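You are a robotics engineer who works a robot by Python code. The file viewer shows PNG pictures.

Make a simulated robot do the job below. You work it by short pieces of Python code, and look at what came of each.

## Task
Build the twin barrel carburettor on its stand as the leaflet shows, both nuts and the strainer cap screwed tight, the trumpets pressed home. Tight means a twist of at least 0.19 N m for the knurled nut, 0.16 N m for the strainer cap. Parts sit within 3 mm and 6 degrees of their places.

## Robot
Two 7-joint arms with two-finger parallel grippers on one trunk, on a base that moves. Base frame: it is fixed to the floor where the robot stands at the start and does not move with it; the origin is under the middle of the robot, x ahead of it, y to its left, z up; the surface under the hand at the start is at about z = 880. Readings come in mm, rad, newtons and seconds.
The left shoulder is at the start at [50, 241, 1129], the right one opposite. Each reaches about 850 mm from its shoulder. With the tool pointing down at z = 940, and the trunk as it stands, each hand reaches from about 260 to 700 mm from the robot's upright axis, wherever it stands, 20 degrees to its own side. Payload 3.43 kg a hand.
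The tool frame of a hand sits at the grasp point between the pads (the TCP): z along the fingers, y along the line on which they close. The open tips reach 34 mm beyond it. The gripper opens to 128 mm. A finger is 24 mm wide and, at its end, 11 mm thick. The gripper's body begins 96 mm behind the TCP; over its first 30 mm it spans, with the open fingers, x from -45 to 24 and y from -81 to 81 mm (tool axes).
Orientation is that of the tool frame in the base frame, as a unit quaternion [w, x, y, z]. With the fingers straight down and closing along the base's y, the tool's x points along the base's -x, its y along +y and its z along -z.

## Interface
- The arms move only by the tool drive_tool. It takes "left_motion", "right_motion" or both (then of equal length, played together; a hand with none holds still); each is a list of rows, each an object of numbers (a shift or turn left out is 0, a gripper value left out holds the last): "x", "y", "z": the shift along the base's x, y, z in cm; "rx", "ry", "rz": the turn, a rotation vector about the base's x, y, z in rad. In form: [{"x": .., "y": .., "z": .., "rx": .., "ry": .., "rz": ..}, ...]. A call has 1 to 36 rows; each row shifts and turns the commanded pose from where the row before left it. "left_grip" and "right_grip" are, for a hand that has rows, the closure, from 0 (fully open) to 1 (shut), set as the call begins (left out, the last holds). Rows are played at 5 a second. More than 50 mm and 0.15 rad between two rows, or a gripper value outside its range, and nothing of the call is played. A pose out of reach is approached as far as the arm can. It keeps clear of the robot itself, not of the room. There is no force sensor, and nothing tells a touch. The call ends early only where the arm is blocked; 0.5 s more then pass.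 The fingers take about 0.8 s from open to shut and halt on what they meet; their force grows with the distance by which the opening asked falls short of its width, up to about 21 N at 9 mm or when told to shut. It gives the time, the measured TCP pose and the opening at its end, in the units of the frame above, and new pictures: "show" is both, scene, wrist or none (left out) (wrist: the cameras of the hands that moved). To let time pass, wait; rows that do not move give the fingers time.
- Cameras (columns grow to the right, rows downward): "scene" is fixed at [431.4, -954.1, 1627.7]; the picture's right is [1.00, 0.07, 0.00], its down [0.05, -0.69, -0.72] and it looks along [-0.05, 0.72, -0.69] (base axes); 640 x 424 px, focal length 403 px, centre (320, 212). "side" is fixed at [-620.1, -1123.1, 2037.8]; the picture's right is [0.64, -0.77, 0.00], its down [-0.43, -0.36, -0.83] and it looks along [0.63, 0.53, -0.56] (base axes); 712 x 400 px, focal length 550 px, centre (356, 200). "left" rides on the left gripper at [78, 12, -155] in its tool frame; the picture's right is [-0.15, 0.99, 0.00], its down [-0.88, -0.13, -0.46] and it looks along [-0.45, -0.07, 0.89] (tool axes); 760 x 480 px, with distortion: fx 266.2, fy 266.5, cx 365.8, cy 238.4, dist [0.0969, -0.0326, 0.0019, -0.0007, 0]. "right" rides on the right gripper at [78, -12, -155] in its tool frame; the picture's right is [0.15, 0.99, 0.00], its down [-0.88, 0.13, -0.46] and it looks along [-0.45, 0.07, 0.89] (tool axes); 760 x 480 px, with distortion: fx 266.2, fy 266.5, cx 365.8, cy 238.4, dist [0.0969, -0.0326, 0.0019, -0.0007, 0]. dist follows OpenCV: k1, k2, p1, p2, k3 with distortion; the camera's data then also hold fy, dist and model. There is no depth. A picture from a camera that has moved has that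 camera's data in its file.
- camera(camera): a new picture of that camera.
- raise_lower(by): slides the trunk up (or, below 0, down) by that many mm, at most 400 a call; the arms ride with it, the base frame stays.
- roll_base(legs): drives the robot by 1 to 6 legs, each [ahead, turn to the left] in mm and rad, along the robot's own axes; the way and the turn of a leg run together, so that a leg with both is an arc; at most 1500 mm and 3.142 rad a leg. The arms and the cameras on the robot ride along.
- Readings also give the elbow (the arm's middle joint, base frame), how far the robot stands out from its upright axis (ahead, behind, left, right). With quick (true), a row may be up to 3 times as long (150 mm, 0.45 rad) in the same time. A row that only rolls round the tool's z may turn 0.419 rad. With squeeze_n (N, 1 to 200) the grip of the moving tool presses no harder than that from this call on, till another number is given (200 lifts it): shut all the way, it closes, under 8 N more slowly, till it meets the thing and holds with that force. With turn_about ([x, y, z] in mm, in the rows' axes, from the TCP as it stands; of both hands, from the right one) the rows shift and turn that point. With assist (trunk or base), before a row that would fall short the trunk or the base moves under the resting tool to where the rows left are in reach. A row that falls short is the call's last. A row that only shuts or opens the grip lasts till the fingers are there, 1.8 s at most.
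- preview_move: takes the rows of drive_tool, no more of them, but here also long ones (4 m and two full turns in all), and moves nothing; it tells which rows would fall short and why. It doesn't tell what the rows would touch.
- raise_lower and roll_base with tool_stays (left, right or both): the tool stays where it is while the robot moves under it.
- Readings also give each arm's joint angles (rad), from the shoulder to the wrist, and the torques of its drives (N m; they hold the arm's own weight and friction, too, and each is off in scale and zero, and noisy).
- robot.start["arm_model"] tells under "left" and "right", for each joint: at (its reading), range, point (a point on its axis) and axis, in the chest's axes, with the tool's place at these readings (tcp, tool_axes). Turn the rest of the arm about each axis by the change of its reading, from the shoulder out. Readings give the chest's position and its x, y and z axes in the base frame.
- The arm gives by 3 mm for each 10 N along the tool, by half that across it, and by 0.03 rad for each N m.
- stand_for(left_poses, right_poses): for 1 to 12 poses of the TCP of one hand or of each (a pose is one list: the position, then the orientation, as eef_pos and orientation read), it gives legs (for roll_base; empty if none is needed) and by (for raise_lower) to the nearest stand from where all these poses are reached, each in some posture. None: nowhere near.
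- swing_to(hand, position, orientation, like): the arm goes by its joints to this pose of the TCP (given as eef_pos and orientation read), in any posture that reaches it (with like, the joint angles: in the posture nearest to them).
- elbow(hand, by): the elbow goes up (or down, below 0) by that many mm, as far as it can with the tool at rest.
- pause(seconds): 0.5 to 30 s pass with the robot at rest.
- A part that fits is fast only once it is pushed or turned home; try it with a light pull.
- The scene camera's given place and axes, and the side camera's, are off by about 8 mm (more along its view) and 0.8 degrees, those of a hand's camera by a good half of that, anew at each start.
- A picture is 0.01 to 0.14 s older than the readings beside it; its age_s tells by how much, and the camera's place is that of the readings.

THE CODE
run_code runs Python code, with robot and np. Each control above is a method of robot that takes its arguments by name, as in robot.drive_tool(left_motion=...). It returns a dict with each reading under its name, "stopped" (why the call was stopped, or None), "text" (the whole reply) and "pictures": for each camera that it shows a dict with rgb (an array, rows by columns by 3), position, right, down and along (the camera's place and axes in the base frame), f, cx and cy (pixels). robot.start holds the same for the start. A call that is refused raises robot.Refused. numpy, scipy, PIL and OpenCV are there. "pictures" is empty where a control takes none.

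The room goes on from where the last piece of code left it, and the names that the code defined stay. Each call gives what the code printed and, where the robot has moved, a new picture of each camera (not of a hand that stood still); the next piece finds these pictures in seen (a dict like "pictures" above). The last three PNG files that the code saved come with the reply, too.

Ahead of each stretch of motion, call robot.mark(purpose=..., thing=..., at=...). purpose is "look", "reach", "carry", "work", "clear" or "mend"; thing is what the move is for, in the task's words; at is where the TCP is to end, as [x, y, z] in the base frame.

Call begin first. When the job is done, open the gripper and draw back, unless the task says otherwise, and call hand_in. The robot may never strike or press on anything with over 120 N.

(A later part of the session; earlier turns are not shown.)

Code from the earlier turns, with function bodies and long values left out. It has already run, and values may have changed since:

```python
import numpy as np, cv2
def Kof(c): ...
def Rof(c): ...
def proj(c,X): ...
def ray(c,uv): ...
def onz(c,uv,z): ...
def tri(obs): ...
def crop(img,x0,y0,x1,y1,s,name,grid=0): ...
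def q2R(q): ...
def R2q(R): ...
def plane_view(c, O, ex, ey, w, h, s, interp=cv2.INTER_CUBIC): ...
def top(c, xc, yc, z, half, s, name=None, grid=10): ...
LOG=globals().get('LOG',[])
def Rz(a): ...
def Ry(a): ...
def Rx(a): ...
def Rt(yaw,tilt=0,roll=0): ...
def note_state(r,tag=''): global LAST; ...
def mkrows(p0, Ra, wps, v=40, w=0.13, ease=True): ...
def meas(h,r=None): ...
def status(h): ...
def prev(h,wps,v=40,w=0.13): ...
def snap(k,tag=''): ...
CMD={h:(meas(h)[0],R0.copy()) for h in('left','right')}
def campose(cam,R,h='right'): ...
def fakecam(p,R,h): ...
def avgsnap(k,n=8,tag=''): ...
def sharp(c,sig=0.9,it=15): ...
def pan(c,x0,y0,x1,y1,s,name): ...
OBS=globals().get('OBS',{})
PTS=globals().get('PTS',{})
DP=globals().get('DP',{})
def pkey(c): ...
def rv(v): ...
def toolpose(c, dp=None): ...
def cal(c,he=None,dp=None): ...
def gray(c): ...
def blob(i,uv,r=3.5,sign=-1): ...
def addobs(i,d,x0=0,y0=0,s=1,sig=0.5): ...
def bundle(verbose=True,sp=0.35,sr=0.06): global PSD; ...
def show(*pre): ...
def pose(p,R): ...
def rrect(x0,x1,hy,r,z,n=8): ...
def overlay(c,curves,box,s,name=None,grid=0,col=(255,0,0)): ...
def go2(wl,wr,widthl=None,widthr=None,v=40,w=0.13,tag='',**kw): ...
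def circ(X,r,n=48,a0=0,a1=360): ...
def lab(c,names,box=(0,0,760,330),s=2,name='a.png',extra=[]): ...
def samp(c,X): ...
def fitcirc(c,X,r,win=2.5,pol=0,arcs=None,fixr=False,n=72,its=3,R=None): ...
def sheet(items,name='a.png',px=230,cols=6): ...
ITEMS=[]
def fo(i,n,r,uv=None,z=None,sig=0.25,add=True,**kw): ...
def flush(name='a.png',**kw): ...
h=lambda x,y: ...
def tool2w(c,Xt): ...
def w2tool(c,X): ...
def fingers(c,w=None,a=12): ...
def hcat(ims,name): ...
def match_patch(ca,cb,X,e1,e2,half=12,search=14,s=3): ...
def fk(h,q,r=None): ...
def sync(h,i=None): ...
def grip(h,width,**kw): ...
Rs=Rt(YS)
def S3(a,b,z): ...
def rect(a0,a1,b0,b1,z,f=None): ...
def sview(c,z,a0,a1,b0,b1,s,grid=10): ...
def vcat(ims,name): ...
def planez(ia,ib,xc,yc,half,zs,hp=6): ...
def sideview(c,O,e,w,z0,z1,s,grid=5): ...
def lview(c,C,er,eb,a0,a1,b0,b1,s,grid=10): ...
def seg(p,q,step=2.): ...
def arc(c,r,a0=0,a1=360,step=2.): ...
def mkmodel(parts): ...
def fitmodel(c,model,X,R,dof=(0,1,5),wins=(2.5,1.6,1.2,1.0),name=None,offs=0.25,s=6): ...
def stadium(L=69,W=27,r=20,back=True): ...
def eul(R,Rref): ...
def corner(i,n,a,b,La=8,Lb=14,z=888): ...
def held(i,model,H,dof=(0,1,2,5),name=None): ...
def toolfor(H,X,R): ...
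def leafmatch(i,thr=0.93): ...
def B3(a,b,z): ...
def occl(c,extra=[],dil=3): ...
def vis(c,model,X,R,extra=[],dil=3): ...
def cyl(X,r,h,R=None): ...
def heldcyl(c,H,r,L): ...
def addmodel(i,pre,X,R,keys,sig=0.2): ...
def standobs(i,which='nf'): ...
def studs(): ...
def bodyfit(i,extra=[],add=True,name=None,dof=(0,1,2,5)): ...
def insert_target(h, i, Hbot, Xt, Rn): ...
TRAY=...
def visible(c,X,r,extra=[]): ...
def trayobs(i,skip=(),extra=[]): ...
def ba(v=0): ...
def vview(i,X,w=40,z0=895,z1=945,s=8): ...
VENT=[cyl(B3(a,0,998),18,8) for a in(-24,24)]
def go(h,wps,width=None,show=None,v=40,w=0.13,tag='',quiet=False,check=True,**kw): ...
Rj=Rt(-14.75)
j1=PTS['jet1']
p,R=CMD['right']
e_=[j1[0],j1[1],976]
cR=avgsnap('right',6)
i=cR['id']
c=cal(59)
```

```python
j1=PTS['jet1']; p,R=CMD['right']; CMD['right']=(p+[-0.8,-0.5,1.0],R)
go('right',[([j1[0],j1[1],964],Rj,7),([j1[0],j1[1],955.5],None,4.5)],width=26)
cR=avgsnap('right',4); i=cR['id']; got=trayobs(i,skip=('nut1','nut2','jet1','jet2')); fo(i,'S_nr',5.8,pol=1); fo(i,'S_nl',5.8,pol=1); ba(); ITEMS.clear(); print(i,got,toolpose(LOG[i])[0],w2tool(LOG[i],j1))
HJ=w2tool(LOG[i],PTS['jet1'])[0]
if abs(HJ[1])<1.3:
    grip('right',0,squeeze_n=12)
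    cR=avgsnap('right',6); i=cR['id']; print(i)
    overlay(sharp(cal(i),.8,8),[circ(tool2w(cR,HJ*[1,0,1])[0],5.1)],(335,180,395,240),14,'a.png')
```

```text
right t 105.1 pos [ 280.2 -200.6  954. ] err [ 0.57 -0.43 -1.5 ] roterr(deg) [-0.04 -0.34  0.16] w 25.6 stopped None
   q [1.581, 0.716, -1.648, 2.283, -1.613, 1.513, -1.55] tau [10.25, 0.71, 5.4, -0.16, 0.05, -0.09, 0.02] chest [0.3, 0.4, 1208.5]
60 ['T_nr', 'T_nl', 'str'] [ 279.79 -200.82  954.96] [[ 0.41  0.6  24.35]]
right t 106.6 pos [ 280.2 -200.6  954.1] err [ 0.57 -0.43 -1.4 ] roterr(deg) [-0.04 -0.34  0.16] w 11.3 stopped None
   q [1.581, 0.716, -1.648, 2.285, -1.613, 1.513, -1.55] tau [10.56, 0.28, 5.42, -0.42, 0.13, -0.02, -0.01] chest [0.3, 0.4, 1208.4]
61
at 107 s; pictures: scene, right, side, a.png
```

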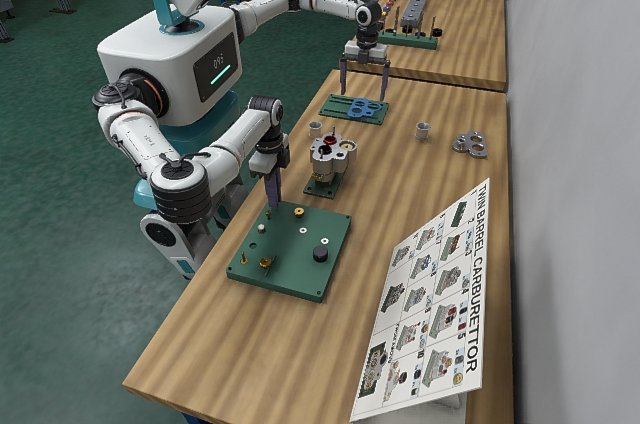

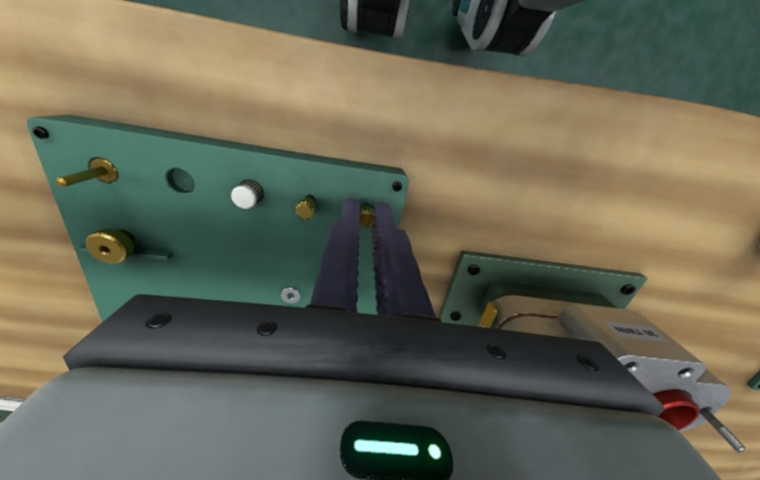

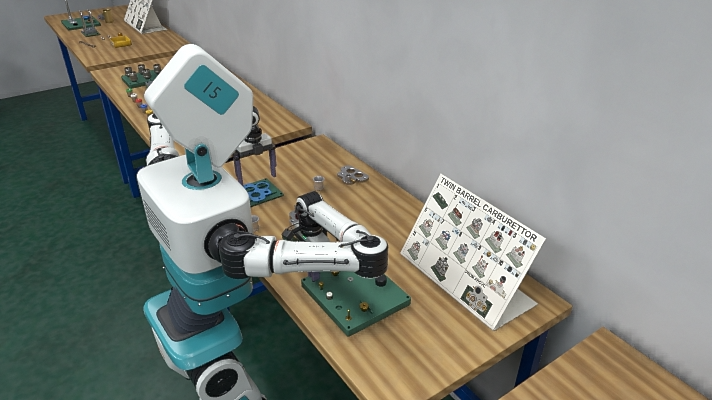

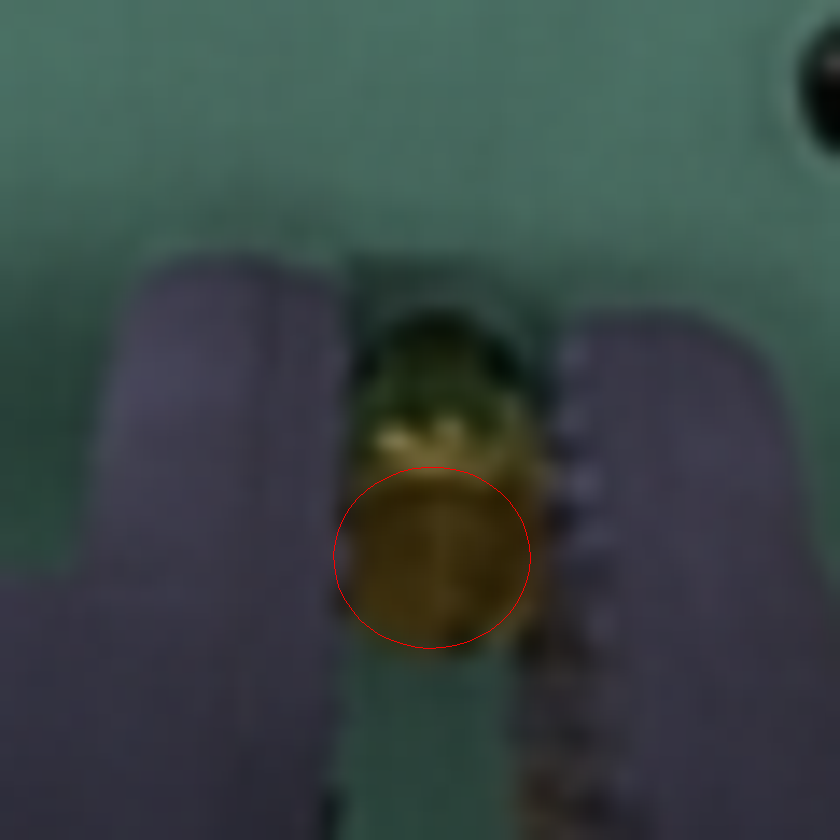

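```python
HJ=np.array([0.1,0.1,24.35])
p,R=CMD['right']
tgt=B3(-18,-35,0)-Rj@np.array([HJ[0],HJ[1],0]); print(tgt)
robot.mark(purpose='carry',thing='jet',at=[tgt[0],tgt[1],1028])
e_=[tgt[0],tgt[1],1069]
go('right',[(p+[0,0,30],None,7.5),(p+[10,20,85],Rj,35),([355,-60,1082],Rj,45),([tgt[0]-1,tgt[1]-2,1080],Rj,22),(e_,Rj,6),(e_,Rj)])
cR=avgsnap('right',8); i=cR['id']; print(i); c=cal(i)
cS=avgsnap('scene',12); cD=avgsnap('side',12)
X,R=bodyfit(i,[heldcyl(c,HJ,6.5,14),heldcyl(c,HJ,3,48)]+VENT,dof=(0,1,5),add=False,name='a.png')
tp_=tool2w(c,HJ)[0]; print(tp_,X+R@[-18,-35,0])
hcat([vview(cS['id'],tp_,50,985,1055,8),vview(cD['id'],tp_,50,985,1055,8)],'b.png')
overlay(sharp(c,.8,8),[circ(tp_,5.1),circ(tp_-[0,0,40],2.7),circ(X+R@[-18,-35,0],4.5)],(340,170,395,235),14,'c.png')
```

```text
[379.66 -11.67   0.  ]
right t 110.3 pos [ 379.8  -12.9 1068.7] err [ 0.14 -1.23 -0.3 ] roterr(deg) [-0.01 -0.11  0.05] w 11.3 stopped None
   q [1.792, 0.005, -1.504, 1.56, -1.351, 1.639, -1.546] tau [12.26, 2.08, 6.85, -1.71, 0.1, -0.12, -0.08] chest [-0.4, -0.2, 1211.4]
62
   fit med 0.12 px, ok 139/139, off [-0.33 -0.82]
   body [408.22 -37.94 991.  ] yaw 0.4367754397962969
[ 379.86  -12.44 1044.35] [378.76 -11.84 991.  ]
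at 110 s; pictures: scene, right, side, a.png, b.png, c.png
```

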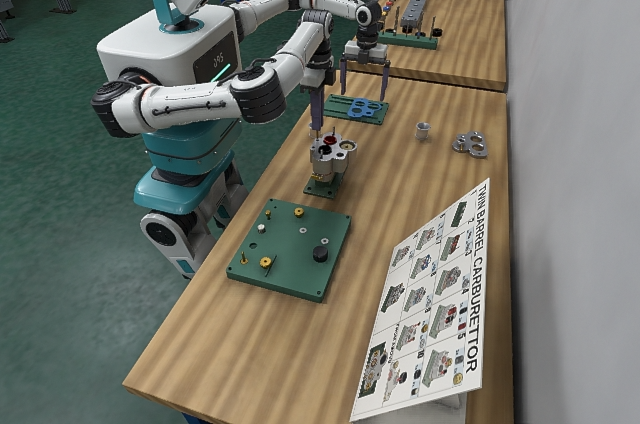

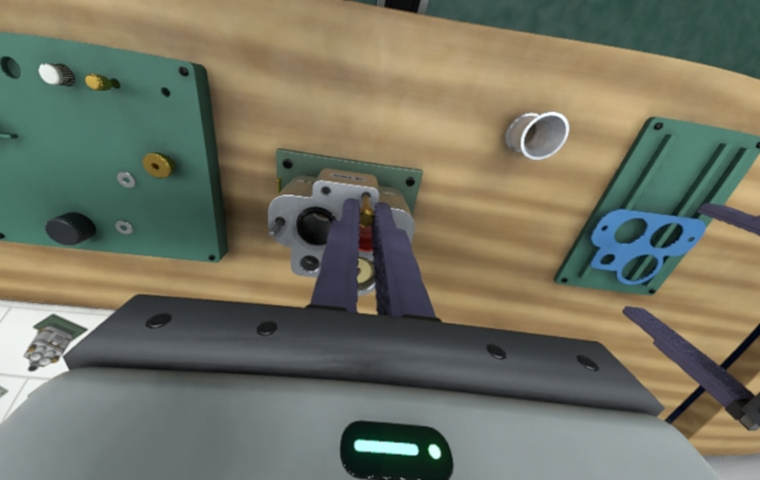

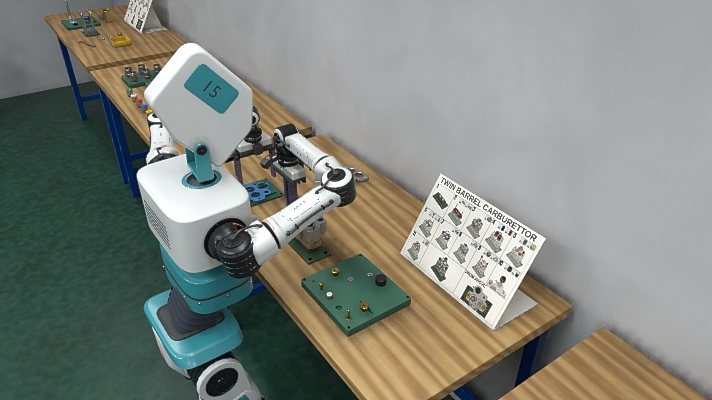

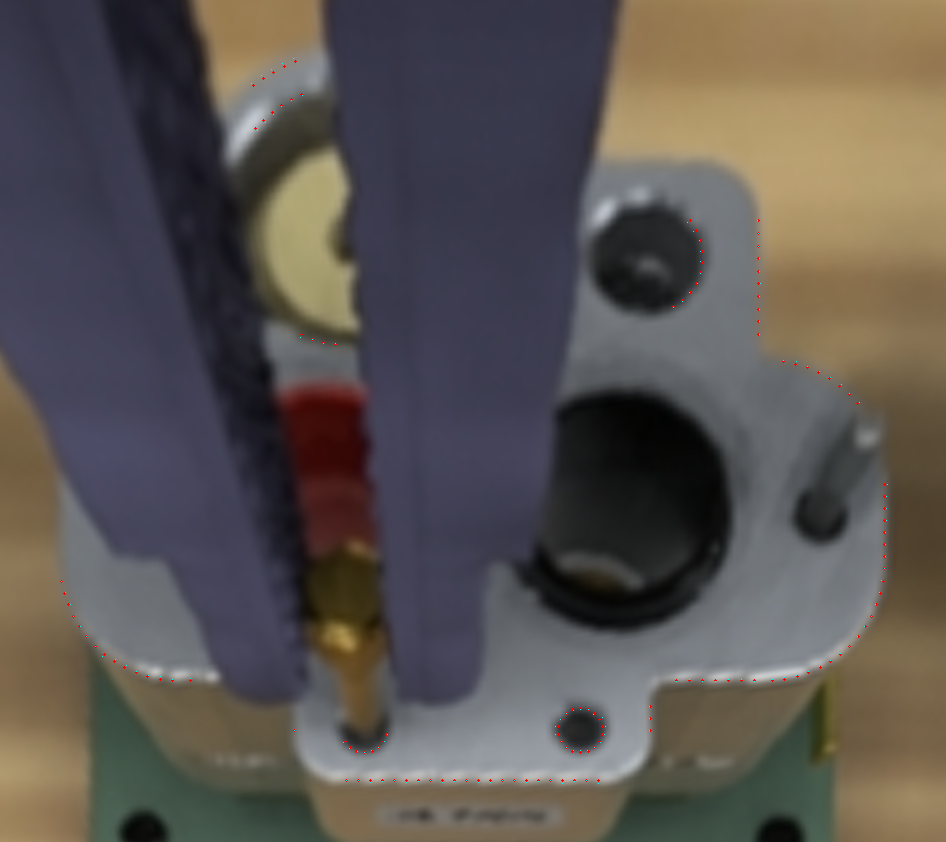

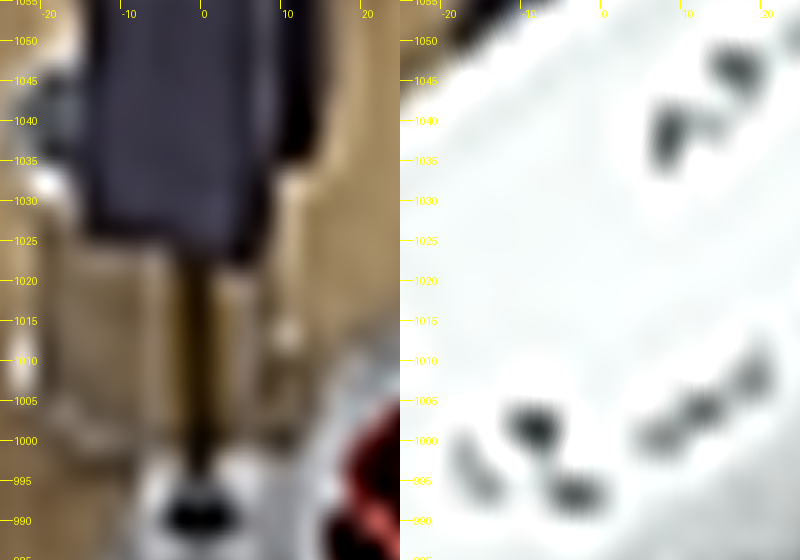

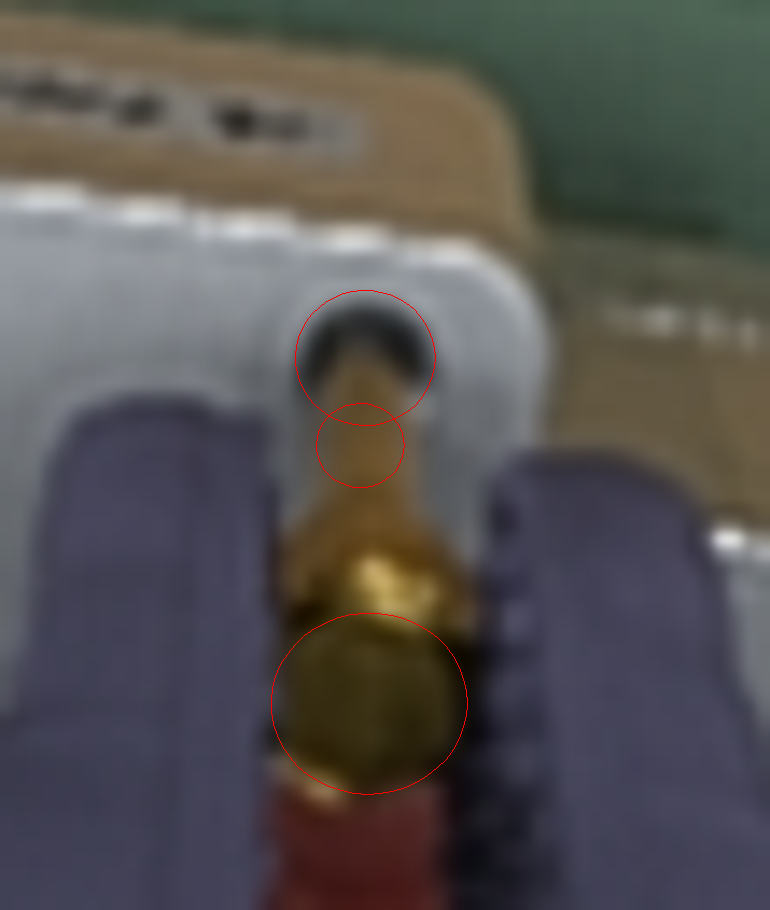

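```python
p,R=CMD['right']; p=p+[-0.3,0.2,0]
go('right',[([p[0],p[1],1056],None,4.5)])
if meas('right')[0][2]<1058:
    go('right',[([p[0]-.3,p[1]+.3,1036],None,7),([p[0]-.3,p[1]+.3,1028],None,4)])
cR=avgsnap('right',6); i=cR['id']; print(i); c=cal(i)
X,R=bodyfit(i,[heldcyl(c,HJ,6.5,14)]+VENT,dof=(0,1,5),add=False)
tp_=tool2w(c,HJ)[0]; print(tp_,X+R@[-18,-35,0])
overlay(sharp(c,.8,8),[circ(tp_,5.1),circ(X+R@[-18,-35,0],4.5)],(340,170,395,235),14,'c.png')
```

```text
right t 111.4 pos [ 380.7  -12.4 1056.6] err [ 1.34 -0.93  0.6 ] roterr(deg) [0.   0.   0.05] w 11.3 stopped None
   q [1.772, 0.005, -1.524, 1.571, -1.37, 1.62, -1.543] tau [13.34, 1.75, 6.68, -1.96, 0.2, 0.05, -0.04] chest [-0.4, -0.4, 1211.4]
right t 112.9 pos [ 379.6  -11.7 1028.9] err [ 0.54 -0.53  0.9 ] roterr(deg) [ 0.01  0.11 -0.07] w 11.2 stopped None
   q [1.728, 0.007, -1.562, 1.588, -1.412, 1.58, -1.534] tau [11.82, 0.74, 5.8, -1.53, 0.18, 0.15, -0.08] chest [-0.6, -0.4, 1211.4]
65
   fit med 0.13 px, ok 101/101, off [-0.4 -0.7]
   body [408.08 -37.08 991.  ] yaw 0.6534261989660002
[ 379.54  -11.28 1004.55] [378.52 -11.09 991.  ]
at 113 s; pictures: scene, right, side, c.png
```

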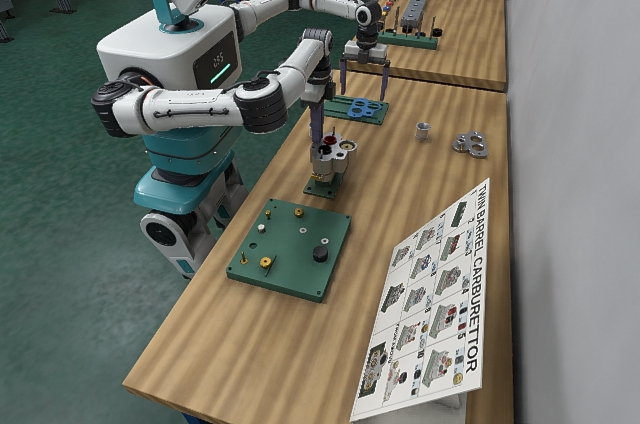

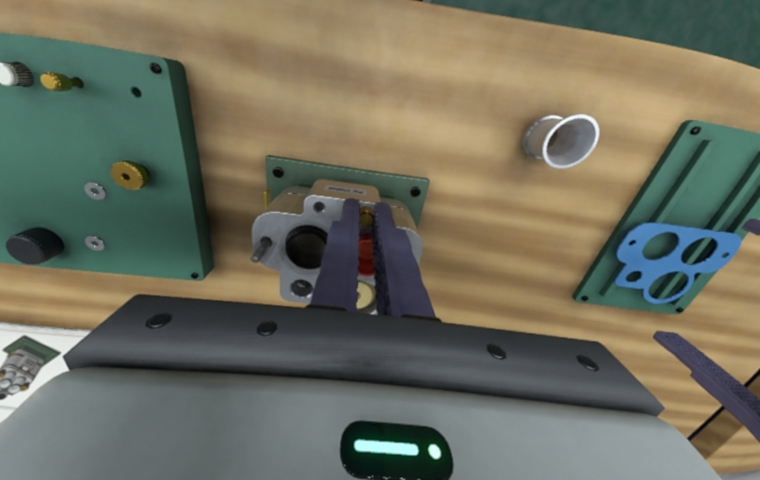

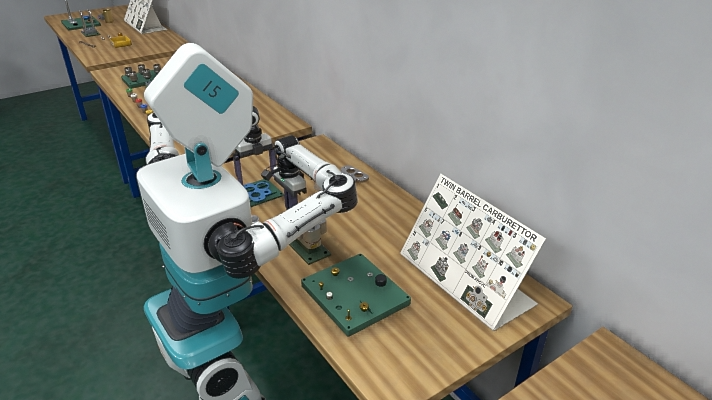

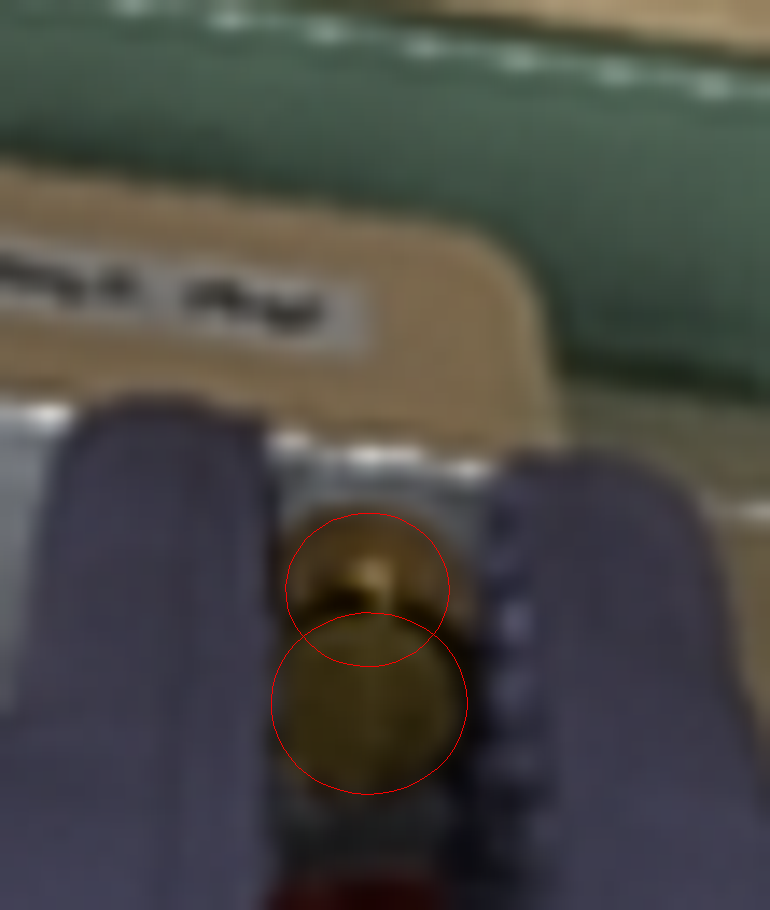

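```python
robot.mark(purpose='clear',thing='jet',at=[378,-15,1055])
grip('right',24,squeeze_n=200)
cR=avgsnap('right',6); i=cR['id']; print(i); c=cal(i)
overlay(sharp(c,.8,8),[circ(tool2w(c,HJ)[0],5.1),circ(X+R@[-18,-35,0],4.5)],(340,170,395,235),14,'c.png')
j2=PTS['jet2']; p,R=CMD['right']
robot.mark(purpose='reach',thing='second jet',at=[j2[0],j2[1],955])
e_=[j2[0],j2[1],972]
go('right',[([p[0],p[1],1046],None,10),([p[0]-22,p[1]-22,1056],Rj),([j2[0]+4,j2[1]+8,998],Rj,45),(e_,Rj,10),(e_,Rj)])
cR=avgsnap('right',6); i=cR['id']; TRAY.pop('jet1'); print(i,trayobs(i,skip=('nut1','nut2','jet2')))
for n in('S_nr','S_nl'):
    if visible(cal(i),PTS[n],6): fo(i,n,5.8,pol=1,sig=.4)
ba(); c=cal(i); print(DP[pkey(c)],toolpose(c)[0]-CMD['right'][0]); flush(); show('jet2')
```

```text
right t 113.5 pos [ 380.   -11.8 1027.2] err [ 0.94 -0.63 -0.8 ] roterr(deg) [ 0.01  0.11 -0.07] w 24.0 stopped None
   q [1.728, 0.007, -1.564, 1.59, -1.414, 1.578, -1.532] tau [12.45, 1.15, 6.63, -1.43, 0.12, -0.11, -0.03] chest [-0.3, -0.4, 1211.3]
66
right t 116.4 pos [ 269.4 -243.1  971.7] err [ 1.13  0.46 -0.3 ] roterr(deg) [ 0.01  0.11 -0.07] w 24.0 stopped None
   q [1.628, 0.89, -1.644, 2.334, -1.564, 1.527, -1.674] tau [9.41, -0.33, 5.28, -0.92, 0.1, -0.06, -0.01] chest [-0.4, -0.4, 1211.5]
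67 ['T_nr', 'T_nl', 'str']
[ 0.12 -1.38 -0.46 -0.05  0.02 -0.02] [ 1.25 -0.92 -0.76]
jet2 [ 268.25 -243.46  930.74] [0.24 0.26 0.6 ]
at 116 s; pictures: scene, right, side, c.png, a.png
```

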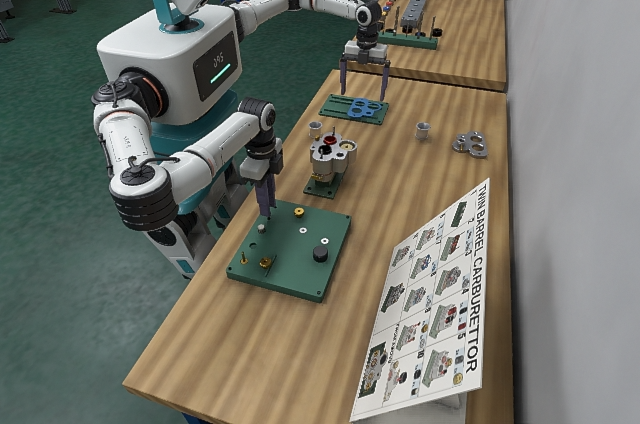

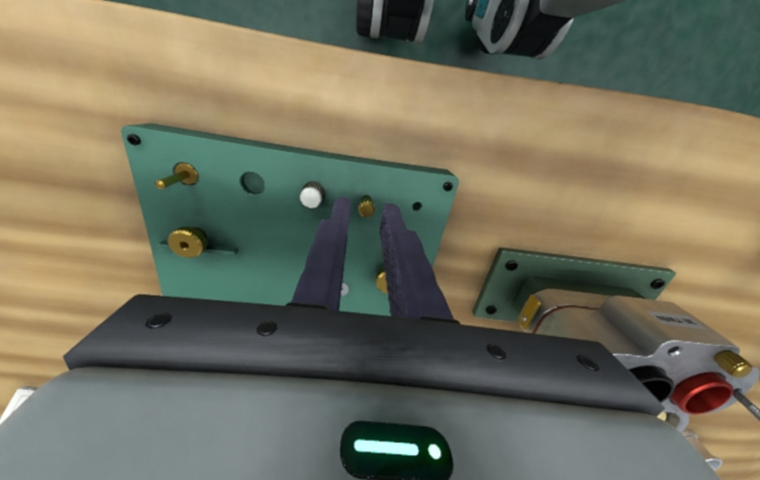

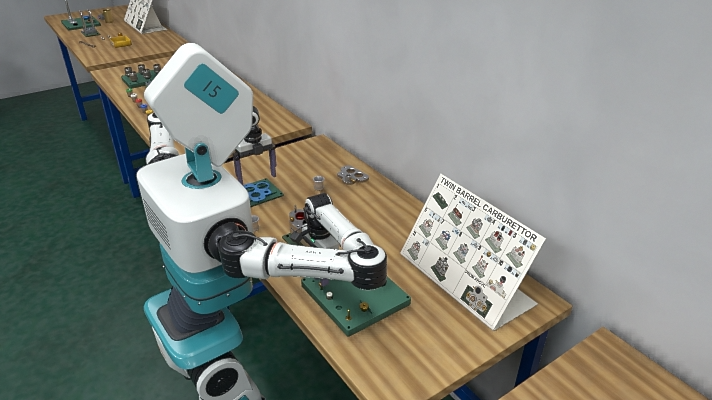

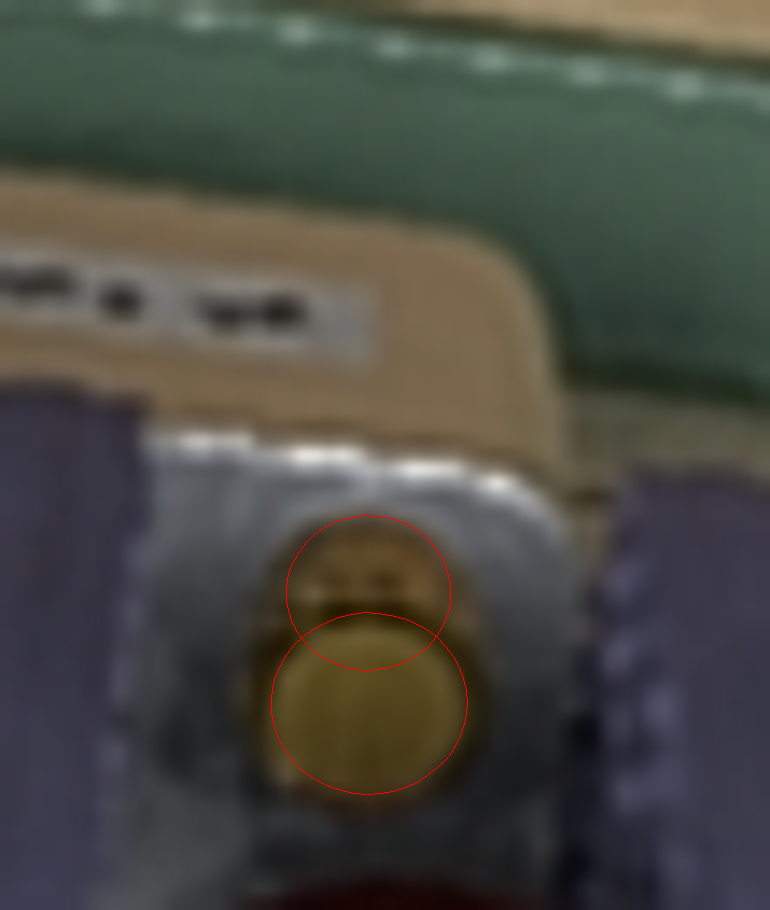

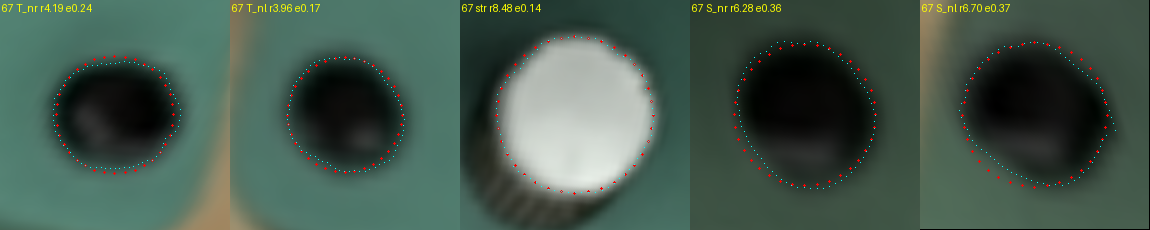

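```python
j2=PTS['jet2']; p,R=CMD['right']; CMD['right']=(p+[0.9,-0.7,-0.5],R)
go('right',[([j2[0],j2[1],962],Rj,6),([j2[0],j2[1],955.3],None,4)])
cR=avgsnap('right',4); i=cR['id']; got=trayobs(i,skip=('nut1','nut2','jet1','jet2')); fo(i,'S_nr',5.8,pol=1,sig=.4); fo(i,'S_nl',5.8,pol=1,sig=.5); ba(); ITEMS.clear(); print(i,got,toolpose(LOG[i])[0],w2tool(LOG[i],j2))
HJ=w2tool(LOG[i],PTS['jet2'])[0]
assert abs(HJ[1])<1.3
grip('right',0,squeeze_n=12); HJ=HJ*[1,0,1]+[-0.2,0.1,0]
p,R=CMD['right']
tgt=B3(18,-35,0)-Rj@np.array([HJ[0],HJ[1],0])+[-0.8,0.5,0]; print(tgt)
robot.mark(purpose='carry',thing='second jet',at=[tgt[0],tgt[1],1029])
e_=[tgt[0],tgt[1],1071]
go('right',[(p+[0,0,30],None,7.5),(p+[10,20,85],Rj,35),([345,-95,1084],Rj,45),([tgt[0]-1,tgt[1]-2,1082],Rj,22),(e_,Rj,6),(e_,Rj)])
cR=avgsnap('right',8); i=cR['id']; print(i); c=cal(i)
cS=avgsnap('scene',12)
JETS=[cyl(B3(a,-35,1004.5),6.5,13.5) for a in(-18,18)]
X,R=bodyfit(i,[heldcyl(c,HJ,6.5,14),heldcyl(c,HJ,3,48)]+VENT+JETS[:1],dof=(0,1,5),add=False)
tp_=tool2w(c,HJ)[0]; print(tp_,X+R@[18,-35,0])
hcat([vview(cS['id'],tp_,50,985,1055,12),overlay(sharp(c,.8,8),[circ(tp_,5.1),circ(tp_-[0,0,48],1.5),circ(X+R@[18,-35,0],4.5)],(340,170,395,235),14)],'c.png')
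```

```text
right t 117.7 pos [ 268.1 -243.   955.9] err [-0.15  0.46  0.6 ] roterr(deg) [ 0.01  0.11 -0.18] w 24.0 stopped None
   q [1.592, 0.887, -1.669, 2.335, -1.616, 1.504, -1.665] tau [9.72, 0.03, 5.27, 0.04, 0.03, -0.06, 0.03] chest [-0.4, -0.4, 1211.5]
68 ['T_nr', 'T_nl'] [ 267.99 -243.12  955.36] [[-0.4  -0.27 24.62]]
right t 119.2 pos [ 268.1 -242.9  955.8] err [-0.15  0.56  0.5 ] roterr(deg) [ 0.01  0.11 -0.18] w 10.9 stopped None
   q [1.592, 0.887, -1.669, 2.335, -1.616, 1.503, -1.665] tau [9.86, 0.12, 5.28, -0.38, 0.13, -0.04, -0.05] chest [-0.4, -0.4, 1211.5]
[369.17 -45.85   0.  ]
right t 122.8 pos [ 368.6  -43.2 1071.2] err [-0.57  2.65  0.2 ] roterr(deg) [-0.03 -0.23 -0.07] w 10.9 stopped None
   q [1.812, 0.115, -1.518, 1.677, -1.325, 1.623, -1.539] tau [13.16, 1.0, 6.46, -1.96, 0.14, 0.0, 0.01] chest [-0.4, -0.3, 1211.8]
69
   fit med 0.11 px, ok 117/117, off [-0.07 -1.35]
   body [408.33 -36.47 991.  ] yaw 0.37337782442500184
[ 369.35  -42.96 1046.62] [369.95 -45.21 991.  ]
at 123 s; pictures: scene, right, side, c.png
```

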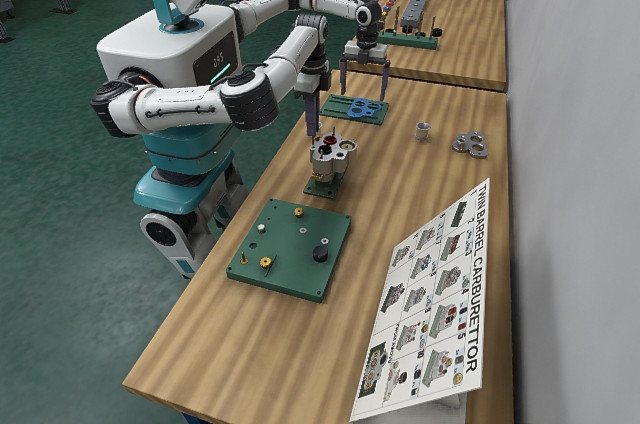

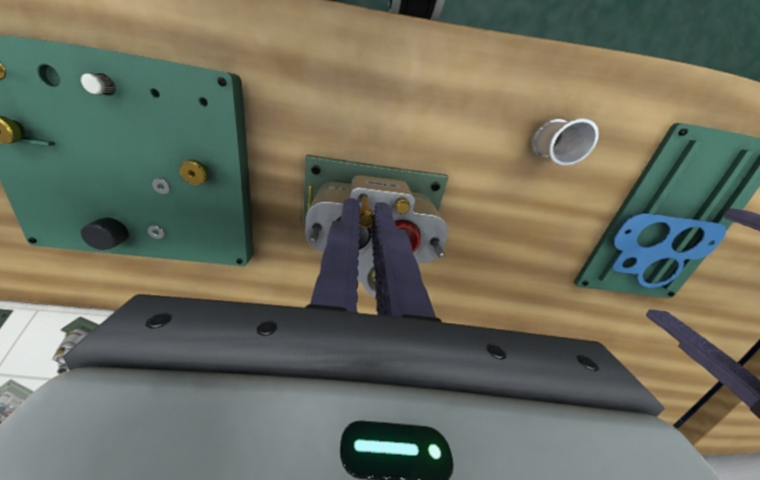

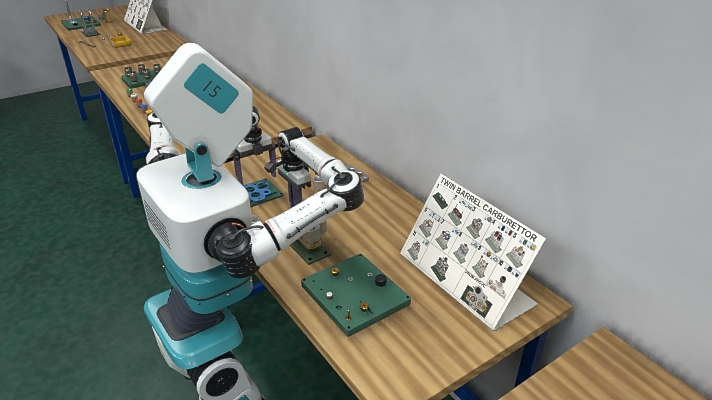

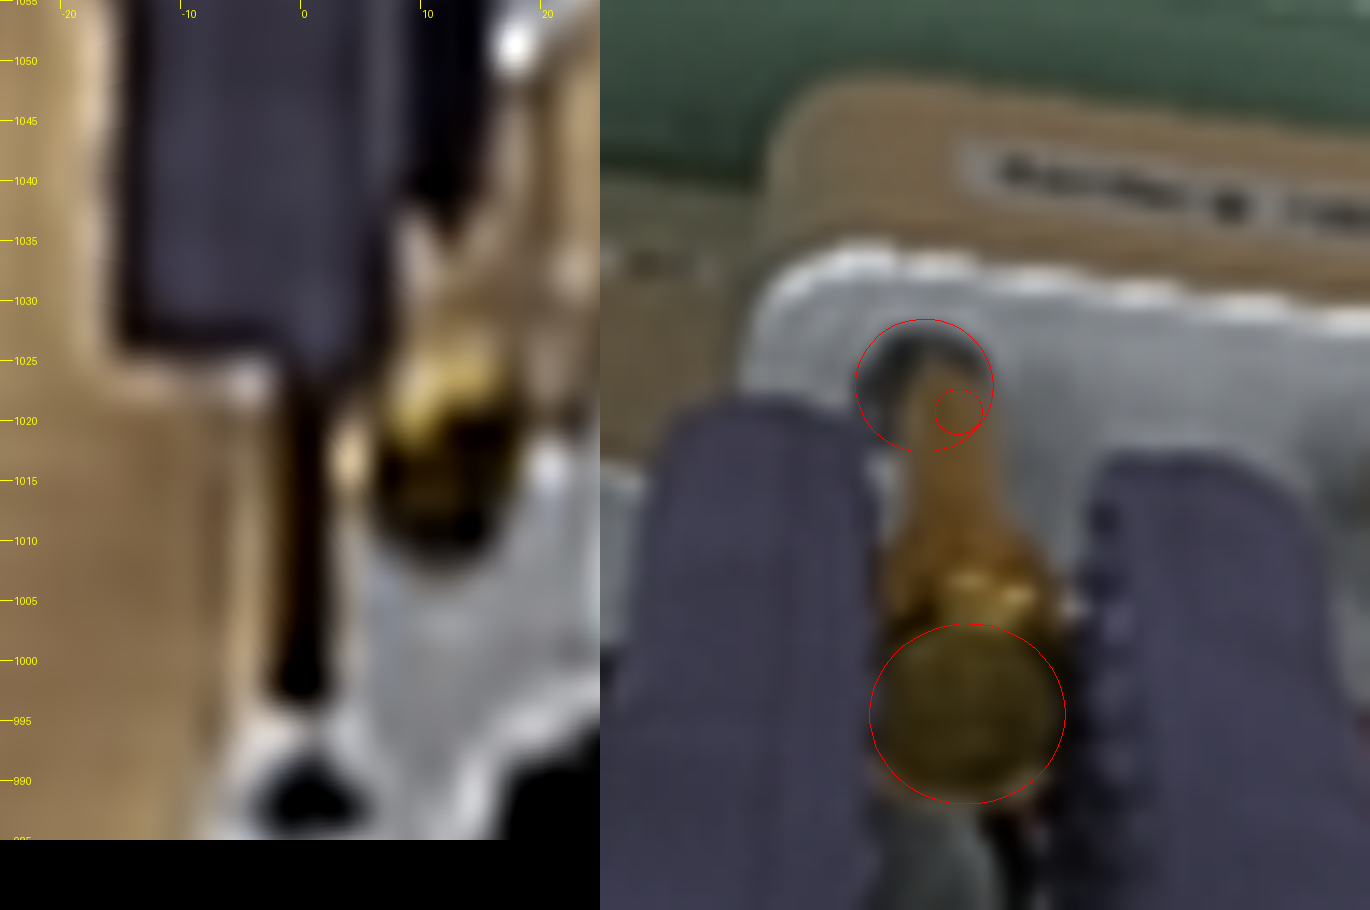

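```python
p,R=CMD['right']; p=p+[0.4,-1.3,0]
go('right',[([p[0],p[1],1068],None),([p[0],p[1],1056],None,4)])
assert meas('right')[0][2]<1058
go('right',[([p[0],p[1],1036],None,7),([p[0],p[1],1028.5],None,4)])
assert meas('right')[0][2]<1031.5
robot.mark(purpose='clear',thing='second jet',at=[368,-48,1055])
grip('right',22,squeeze_n=200)
cR=avgsnap('right',6); i=cR['id']; print(i); c=cal(i)
crop(sharp(c,.8,8)['rgb'],320,165,450,260,9,'a.png')
vcat([vview(j,PTS['pis'],50,890,945,9) for j in(53,59)],'b.png')
```

```text
right t 123.9 pos [ 369.5  -45.5 1055.9] err [-0.07  1.65 -0.1 ] roterr(deg) [ 0.08 -0.24 -0.07] w 10.9 stopped None
   q [1.787, 0.126, -1.539, 1.696, -1.351, 1.599, -1.539] tau [12.09, 2.1, 6.22, -1.75, 0.18, 0.3, -0.06] chest [-0.3, -0.3, 1211.8]
right t 125.2 pos [ 369.9  -45.9 1029.1] err [0.33 1.25 0.6 ] roterr(deg) [ 0.17 -0.48 -0.07] w 10.9 stopped None
   q [1.745, 0.131, -1.576, 1.724, -1.403, 1.555, -1.522] tau [10.41, 1.11, 4.53, -0.7, 0.63, 0.43, -0.07] chest [-0.4, -0.1, 1211.9]
right t 126.0 pos [ 367.5  -46.  1027.4] err [-2.07  1.15 -1.1 ] roterr(deg) [-0.23  0.03 -0.07] w 22.0 stopped None
   q [1.744, 0.126, -1.581, 1.719, -1.4, 1.562, -1.525] tau [12.83, 0.68, 6.69, -1.81, 0.18, 0.03, -0.05] chest [-0.4, -0.4, 1211.7]
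71
at 126 s; pictures: scene, right, side, a.png, b.png
```

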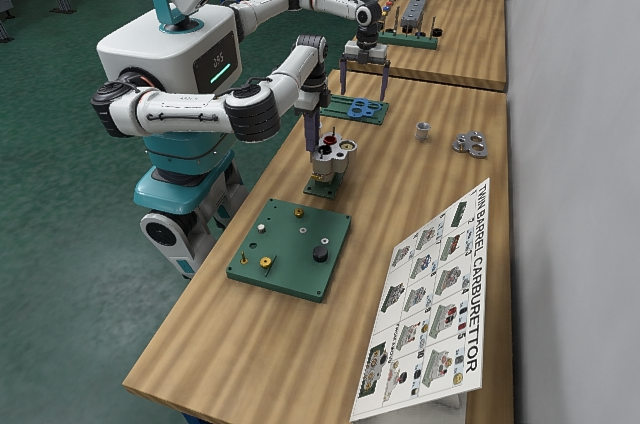

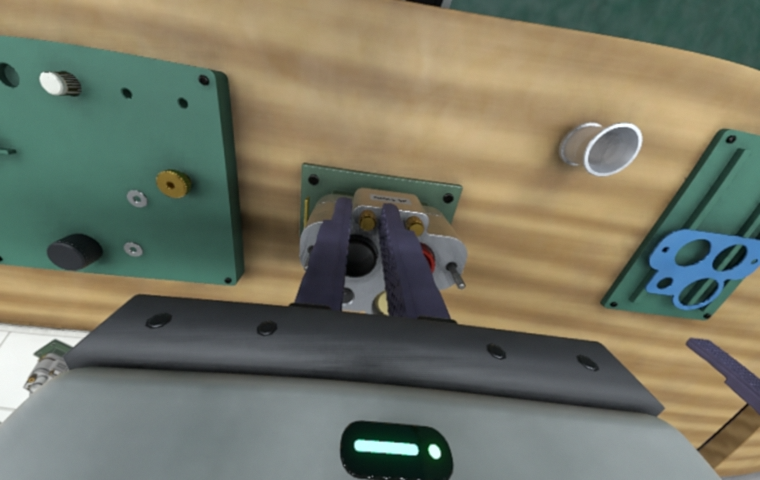

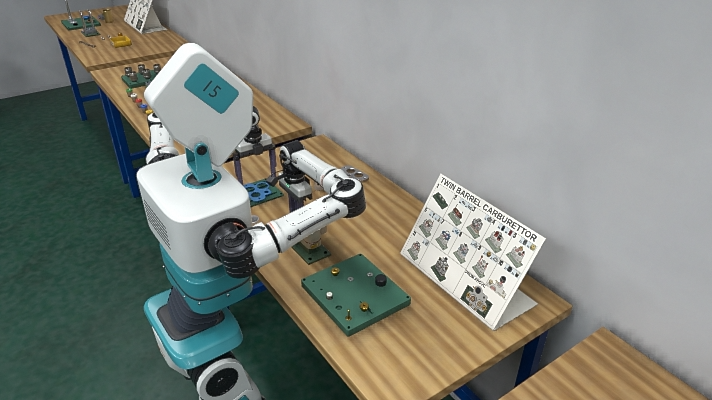

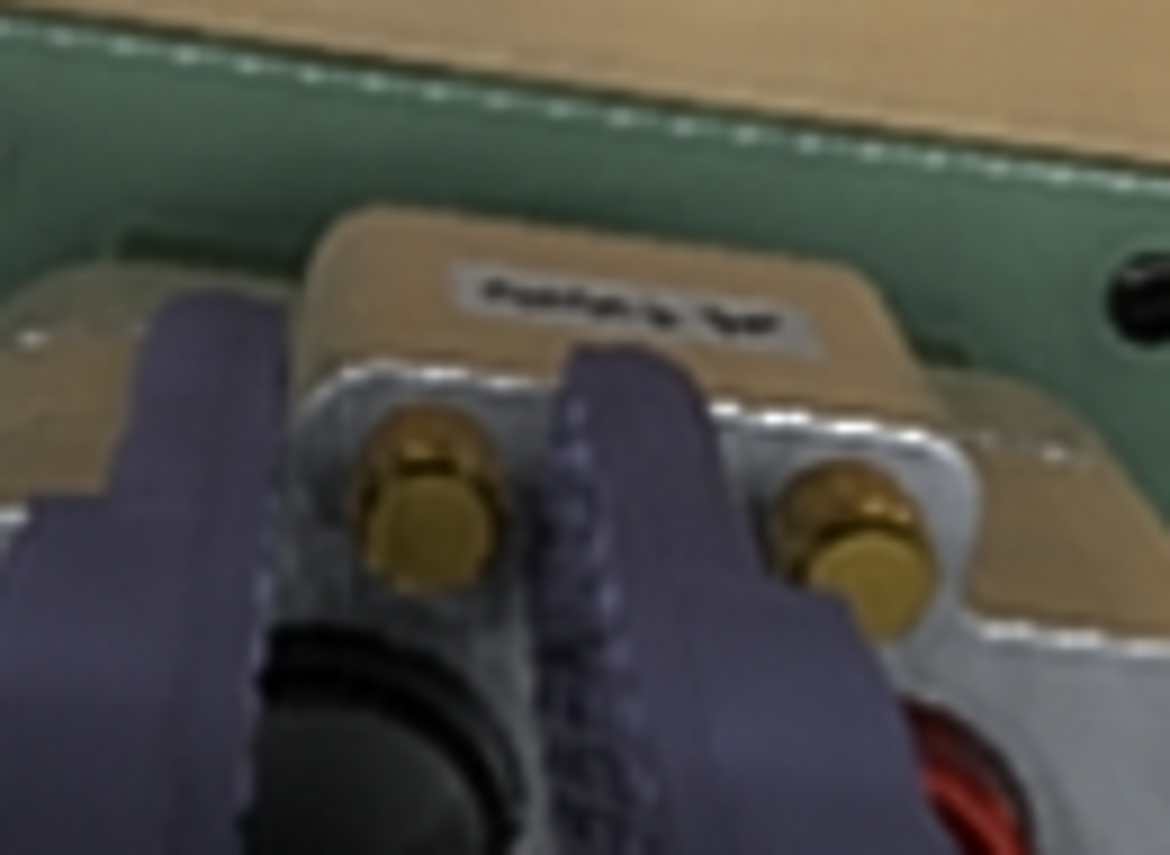

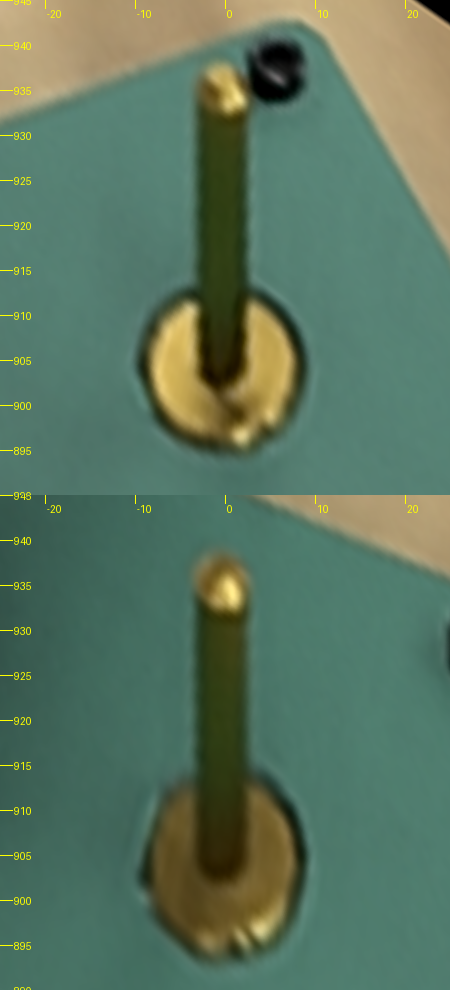

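```python
TRAY.pop('jet2')
for j in(39,43,46,53): fo(j,'pis',7.7,pol=-1,sig=.3)
flush(); ba(); show('pis')
ps=PTS['pis']; p,R=CMD['right']
robot.mark(purpose='reach',thing='pump piston',at=[ps[0],ps[1],952])
e_=[ps[0],ps[1],978]
go('right',[([p[0],p[1],1046],None,10),([p[0]-25,p[1]-30,1056],Rt(-22)),([ps[0]+4,ps[1]+10,1000],Rt(-101),40),(e_,Rs,10),(e_,Rs)],w=0.14)
cR=avgsnap('right',6); i=cR['id']; print(i,trayobs(i)); fo(i,'pis',7.7,pol=-1,sig=.3)
ba(); c=cal(i); print(DP[pkey(c)],toolpose(c)[0]-CMD['right'][0]); flush('b.png'); show('pis')
```

```text
pis [ 231.3  -383.39  904.82] [0.36 0.38 0.65]
pis_t [ 231.35 -383.28  935.1 ] [0.88 0.63 1.43]
right t 129.9 pos [ 231.8 -382.   978.2] err [0.5  1.39 0.2 ] roterr(deg) [0.13 0.39 0.21] w 22.0 stopped None
   q [1.724, 1.419, -1.717, 2.337, -1.545, 1.562, -0.634] tau [6.04, -0.56, 5.25, -0.47, 0.04, -0.14, -0.09] chest [-0.6, 0.3, 1209.2]
72 ['T_fr', 'nut2', 'wa1', 'wa2', 'str', 'cap']
[-0.2  -0.17 -0.48 -0.03  0.06  0.09] [ 0.3   1.22 -0.28]
pis [ 231.23 -383.47  904.73] [0.32 0.36 0.62]
pis_t [ 231.36 -383.27  935.12] [0.87 0.63 1.43]
at 130 s; pictures: scene, right, side, a.png, b.png
```

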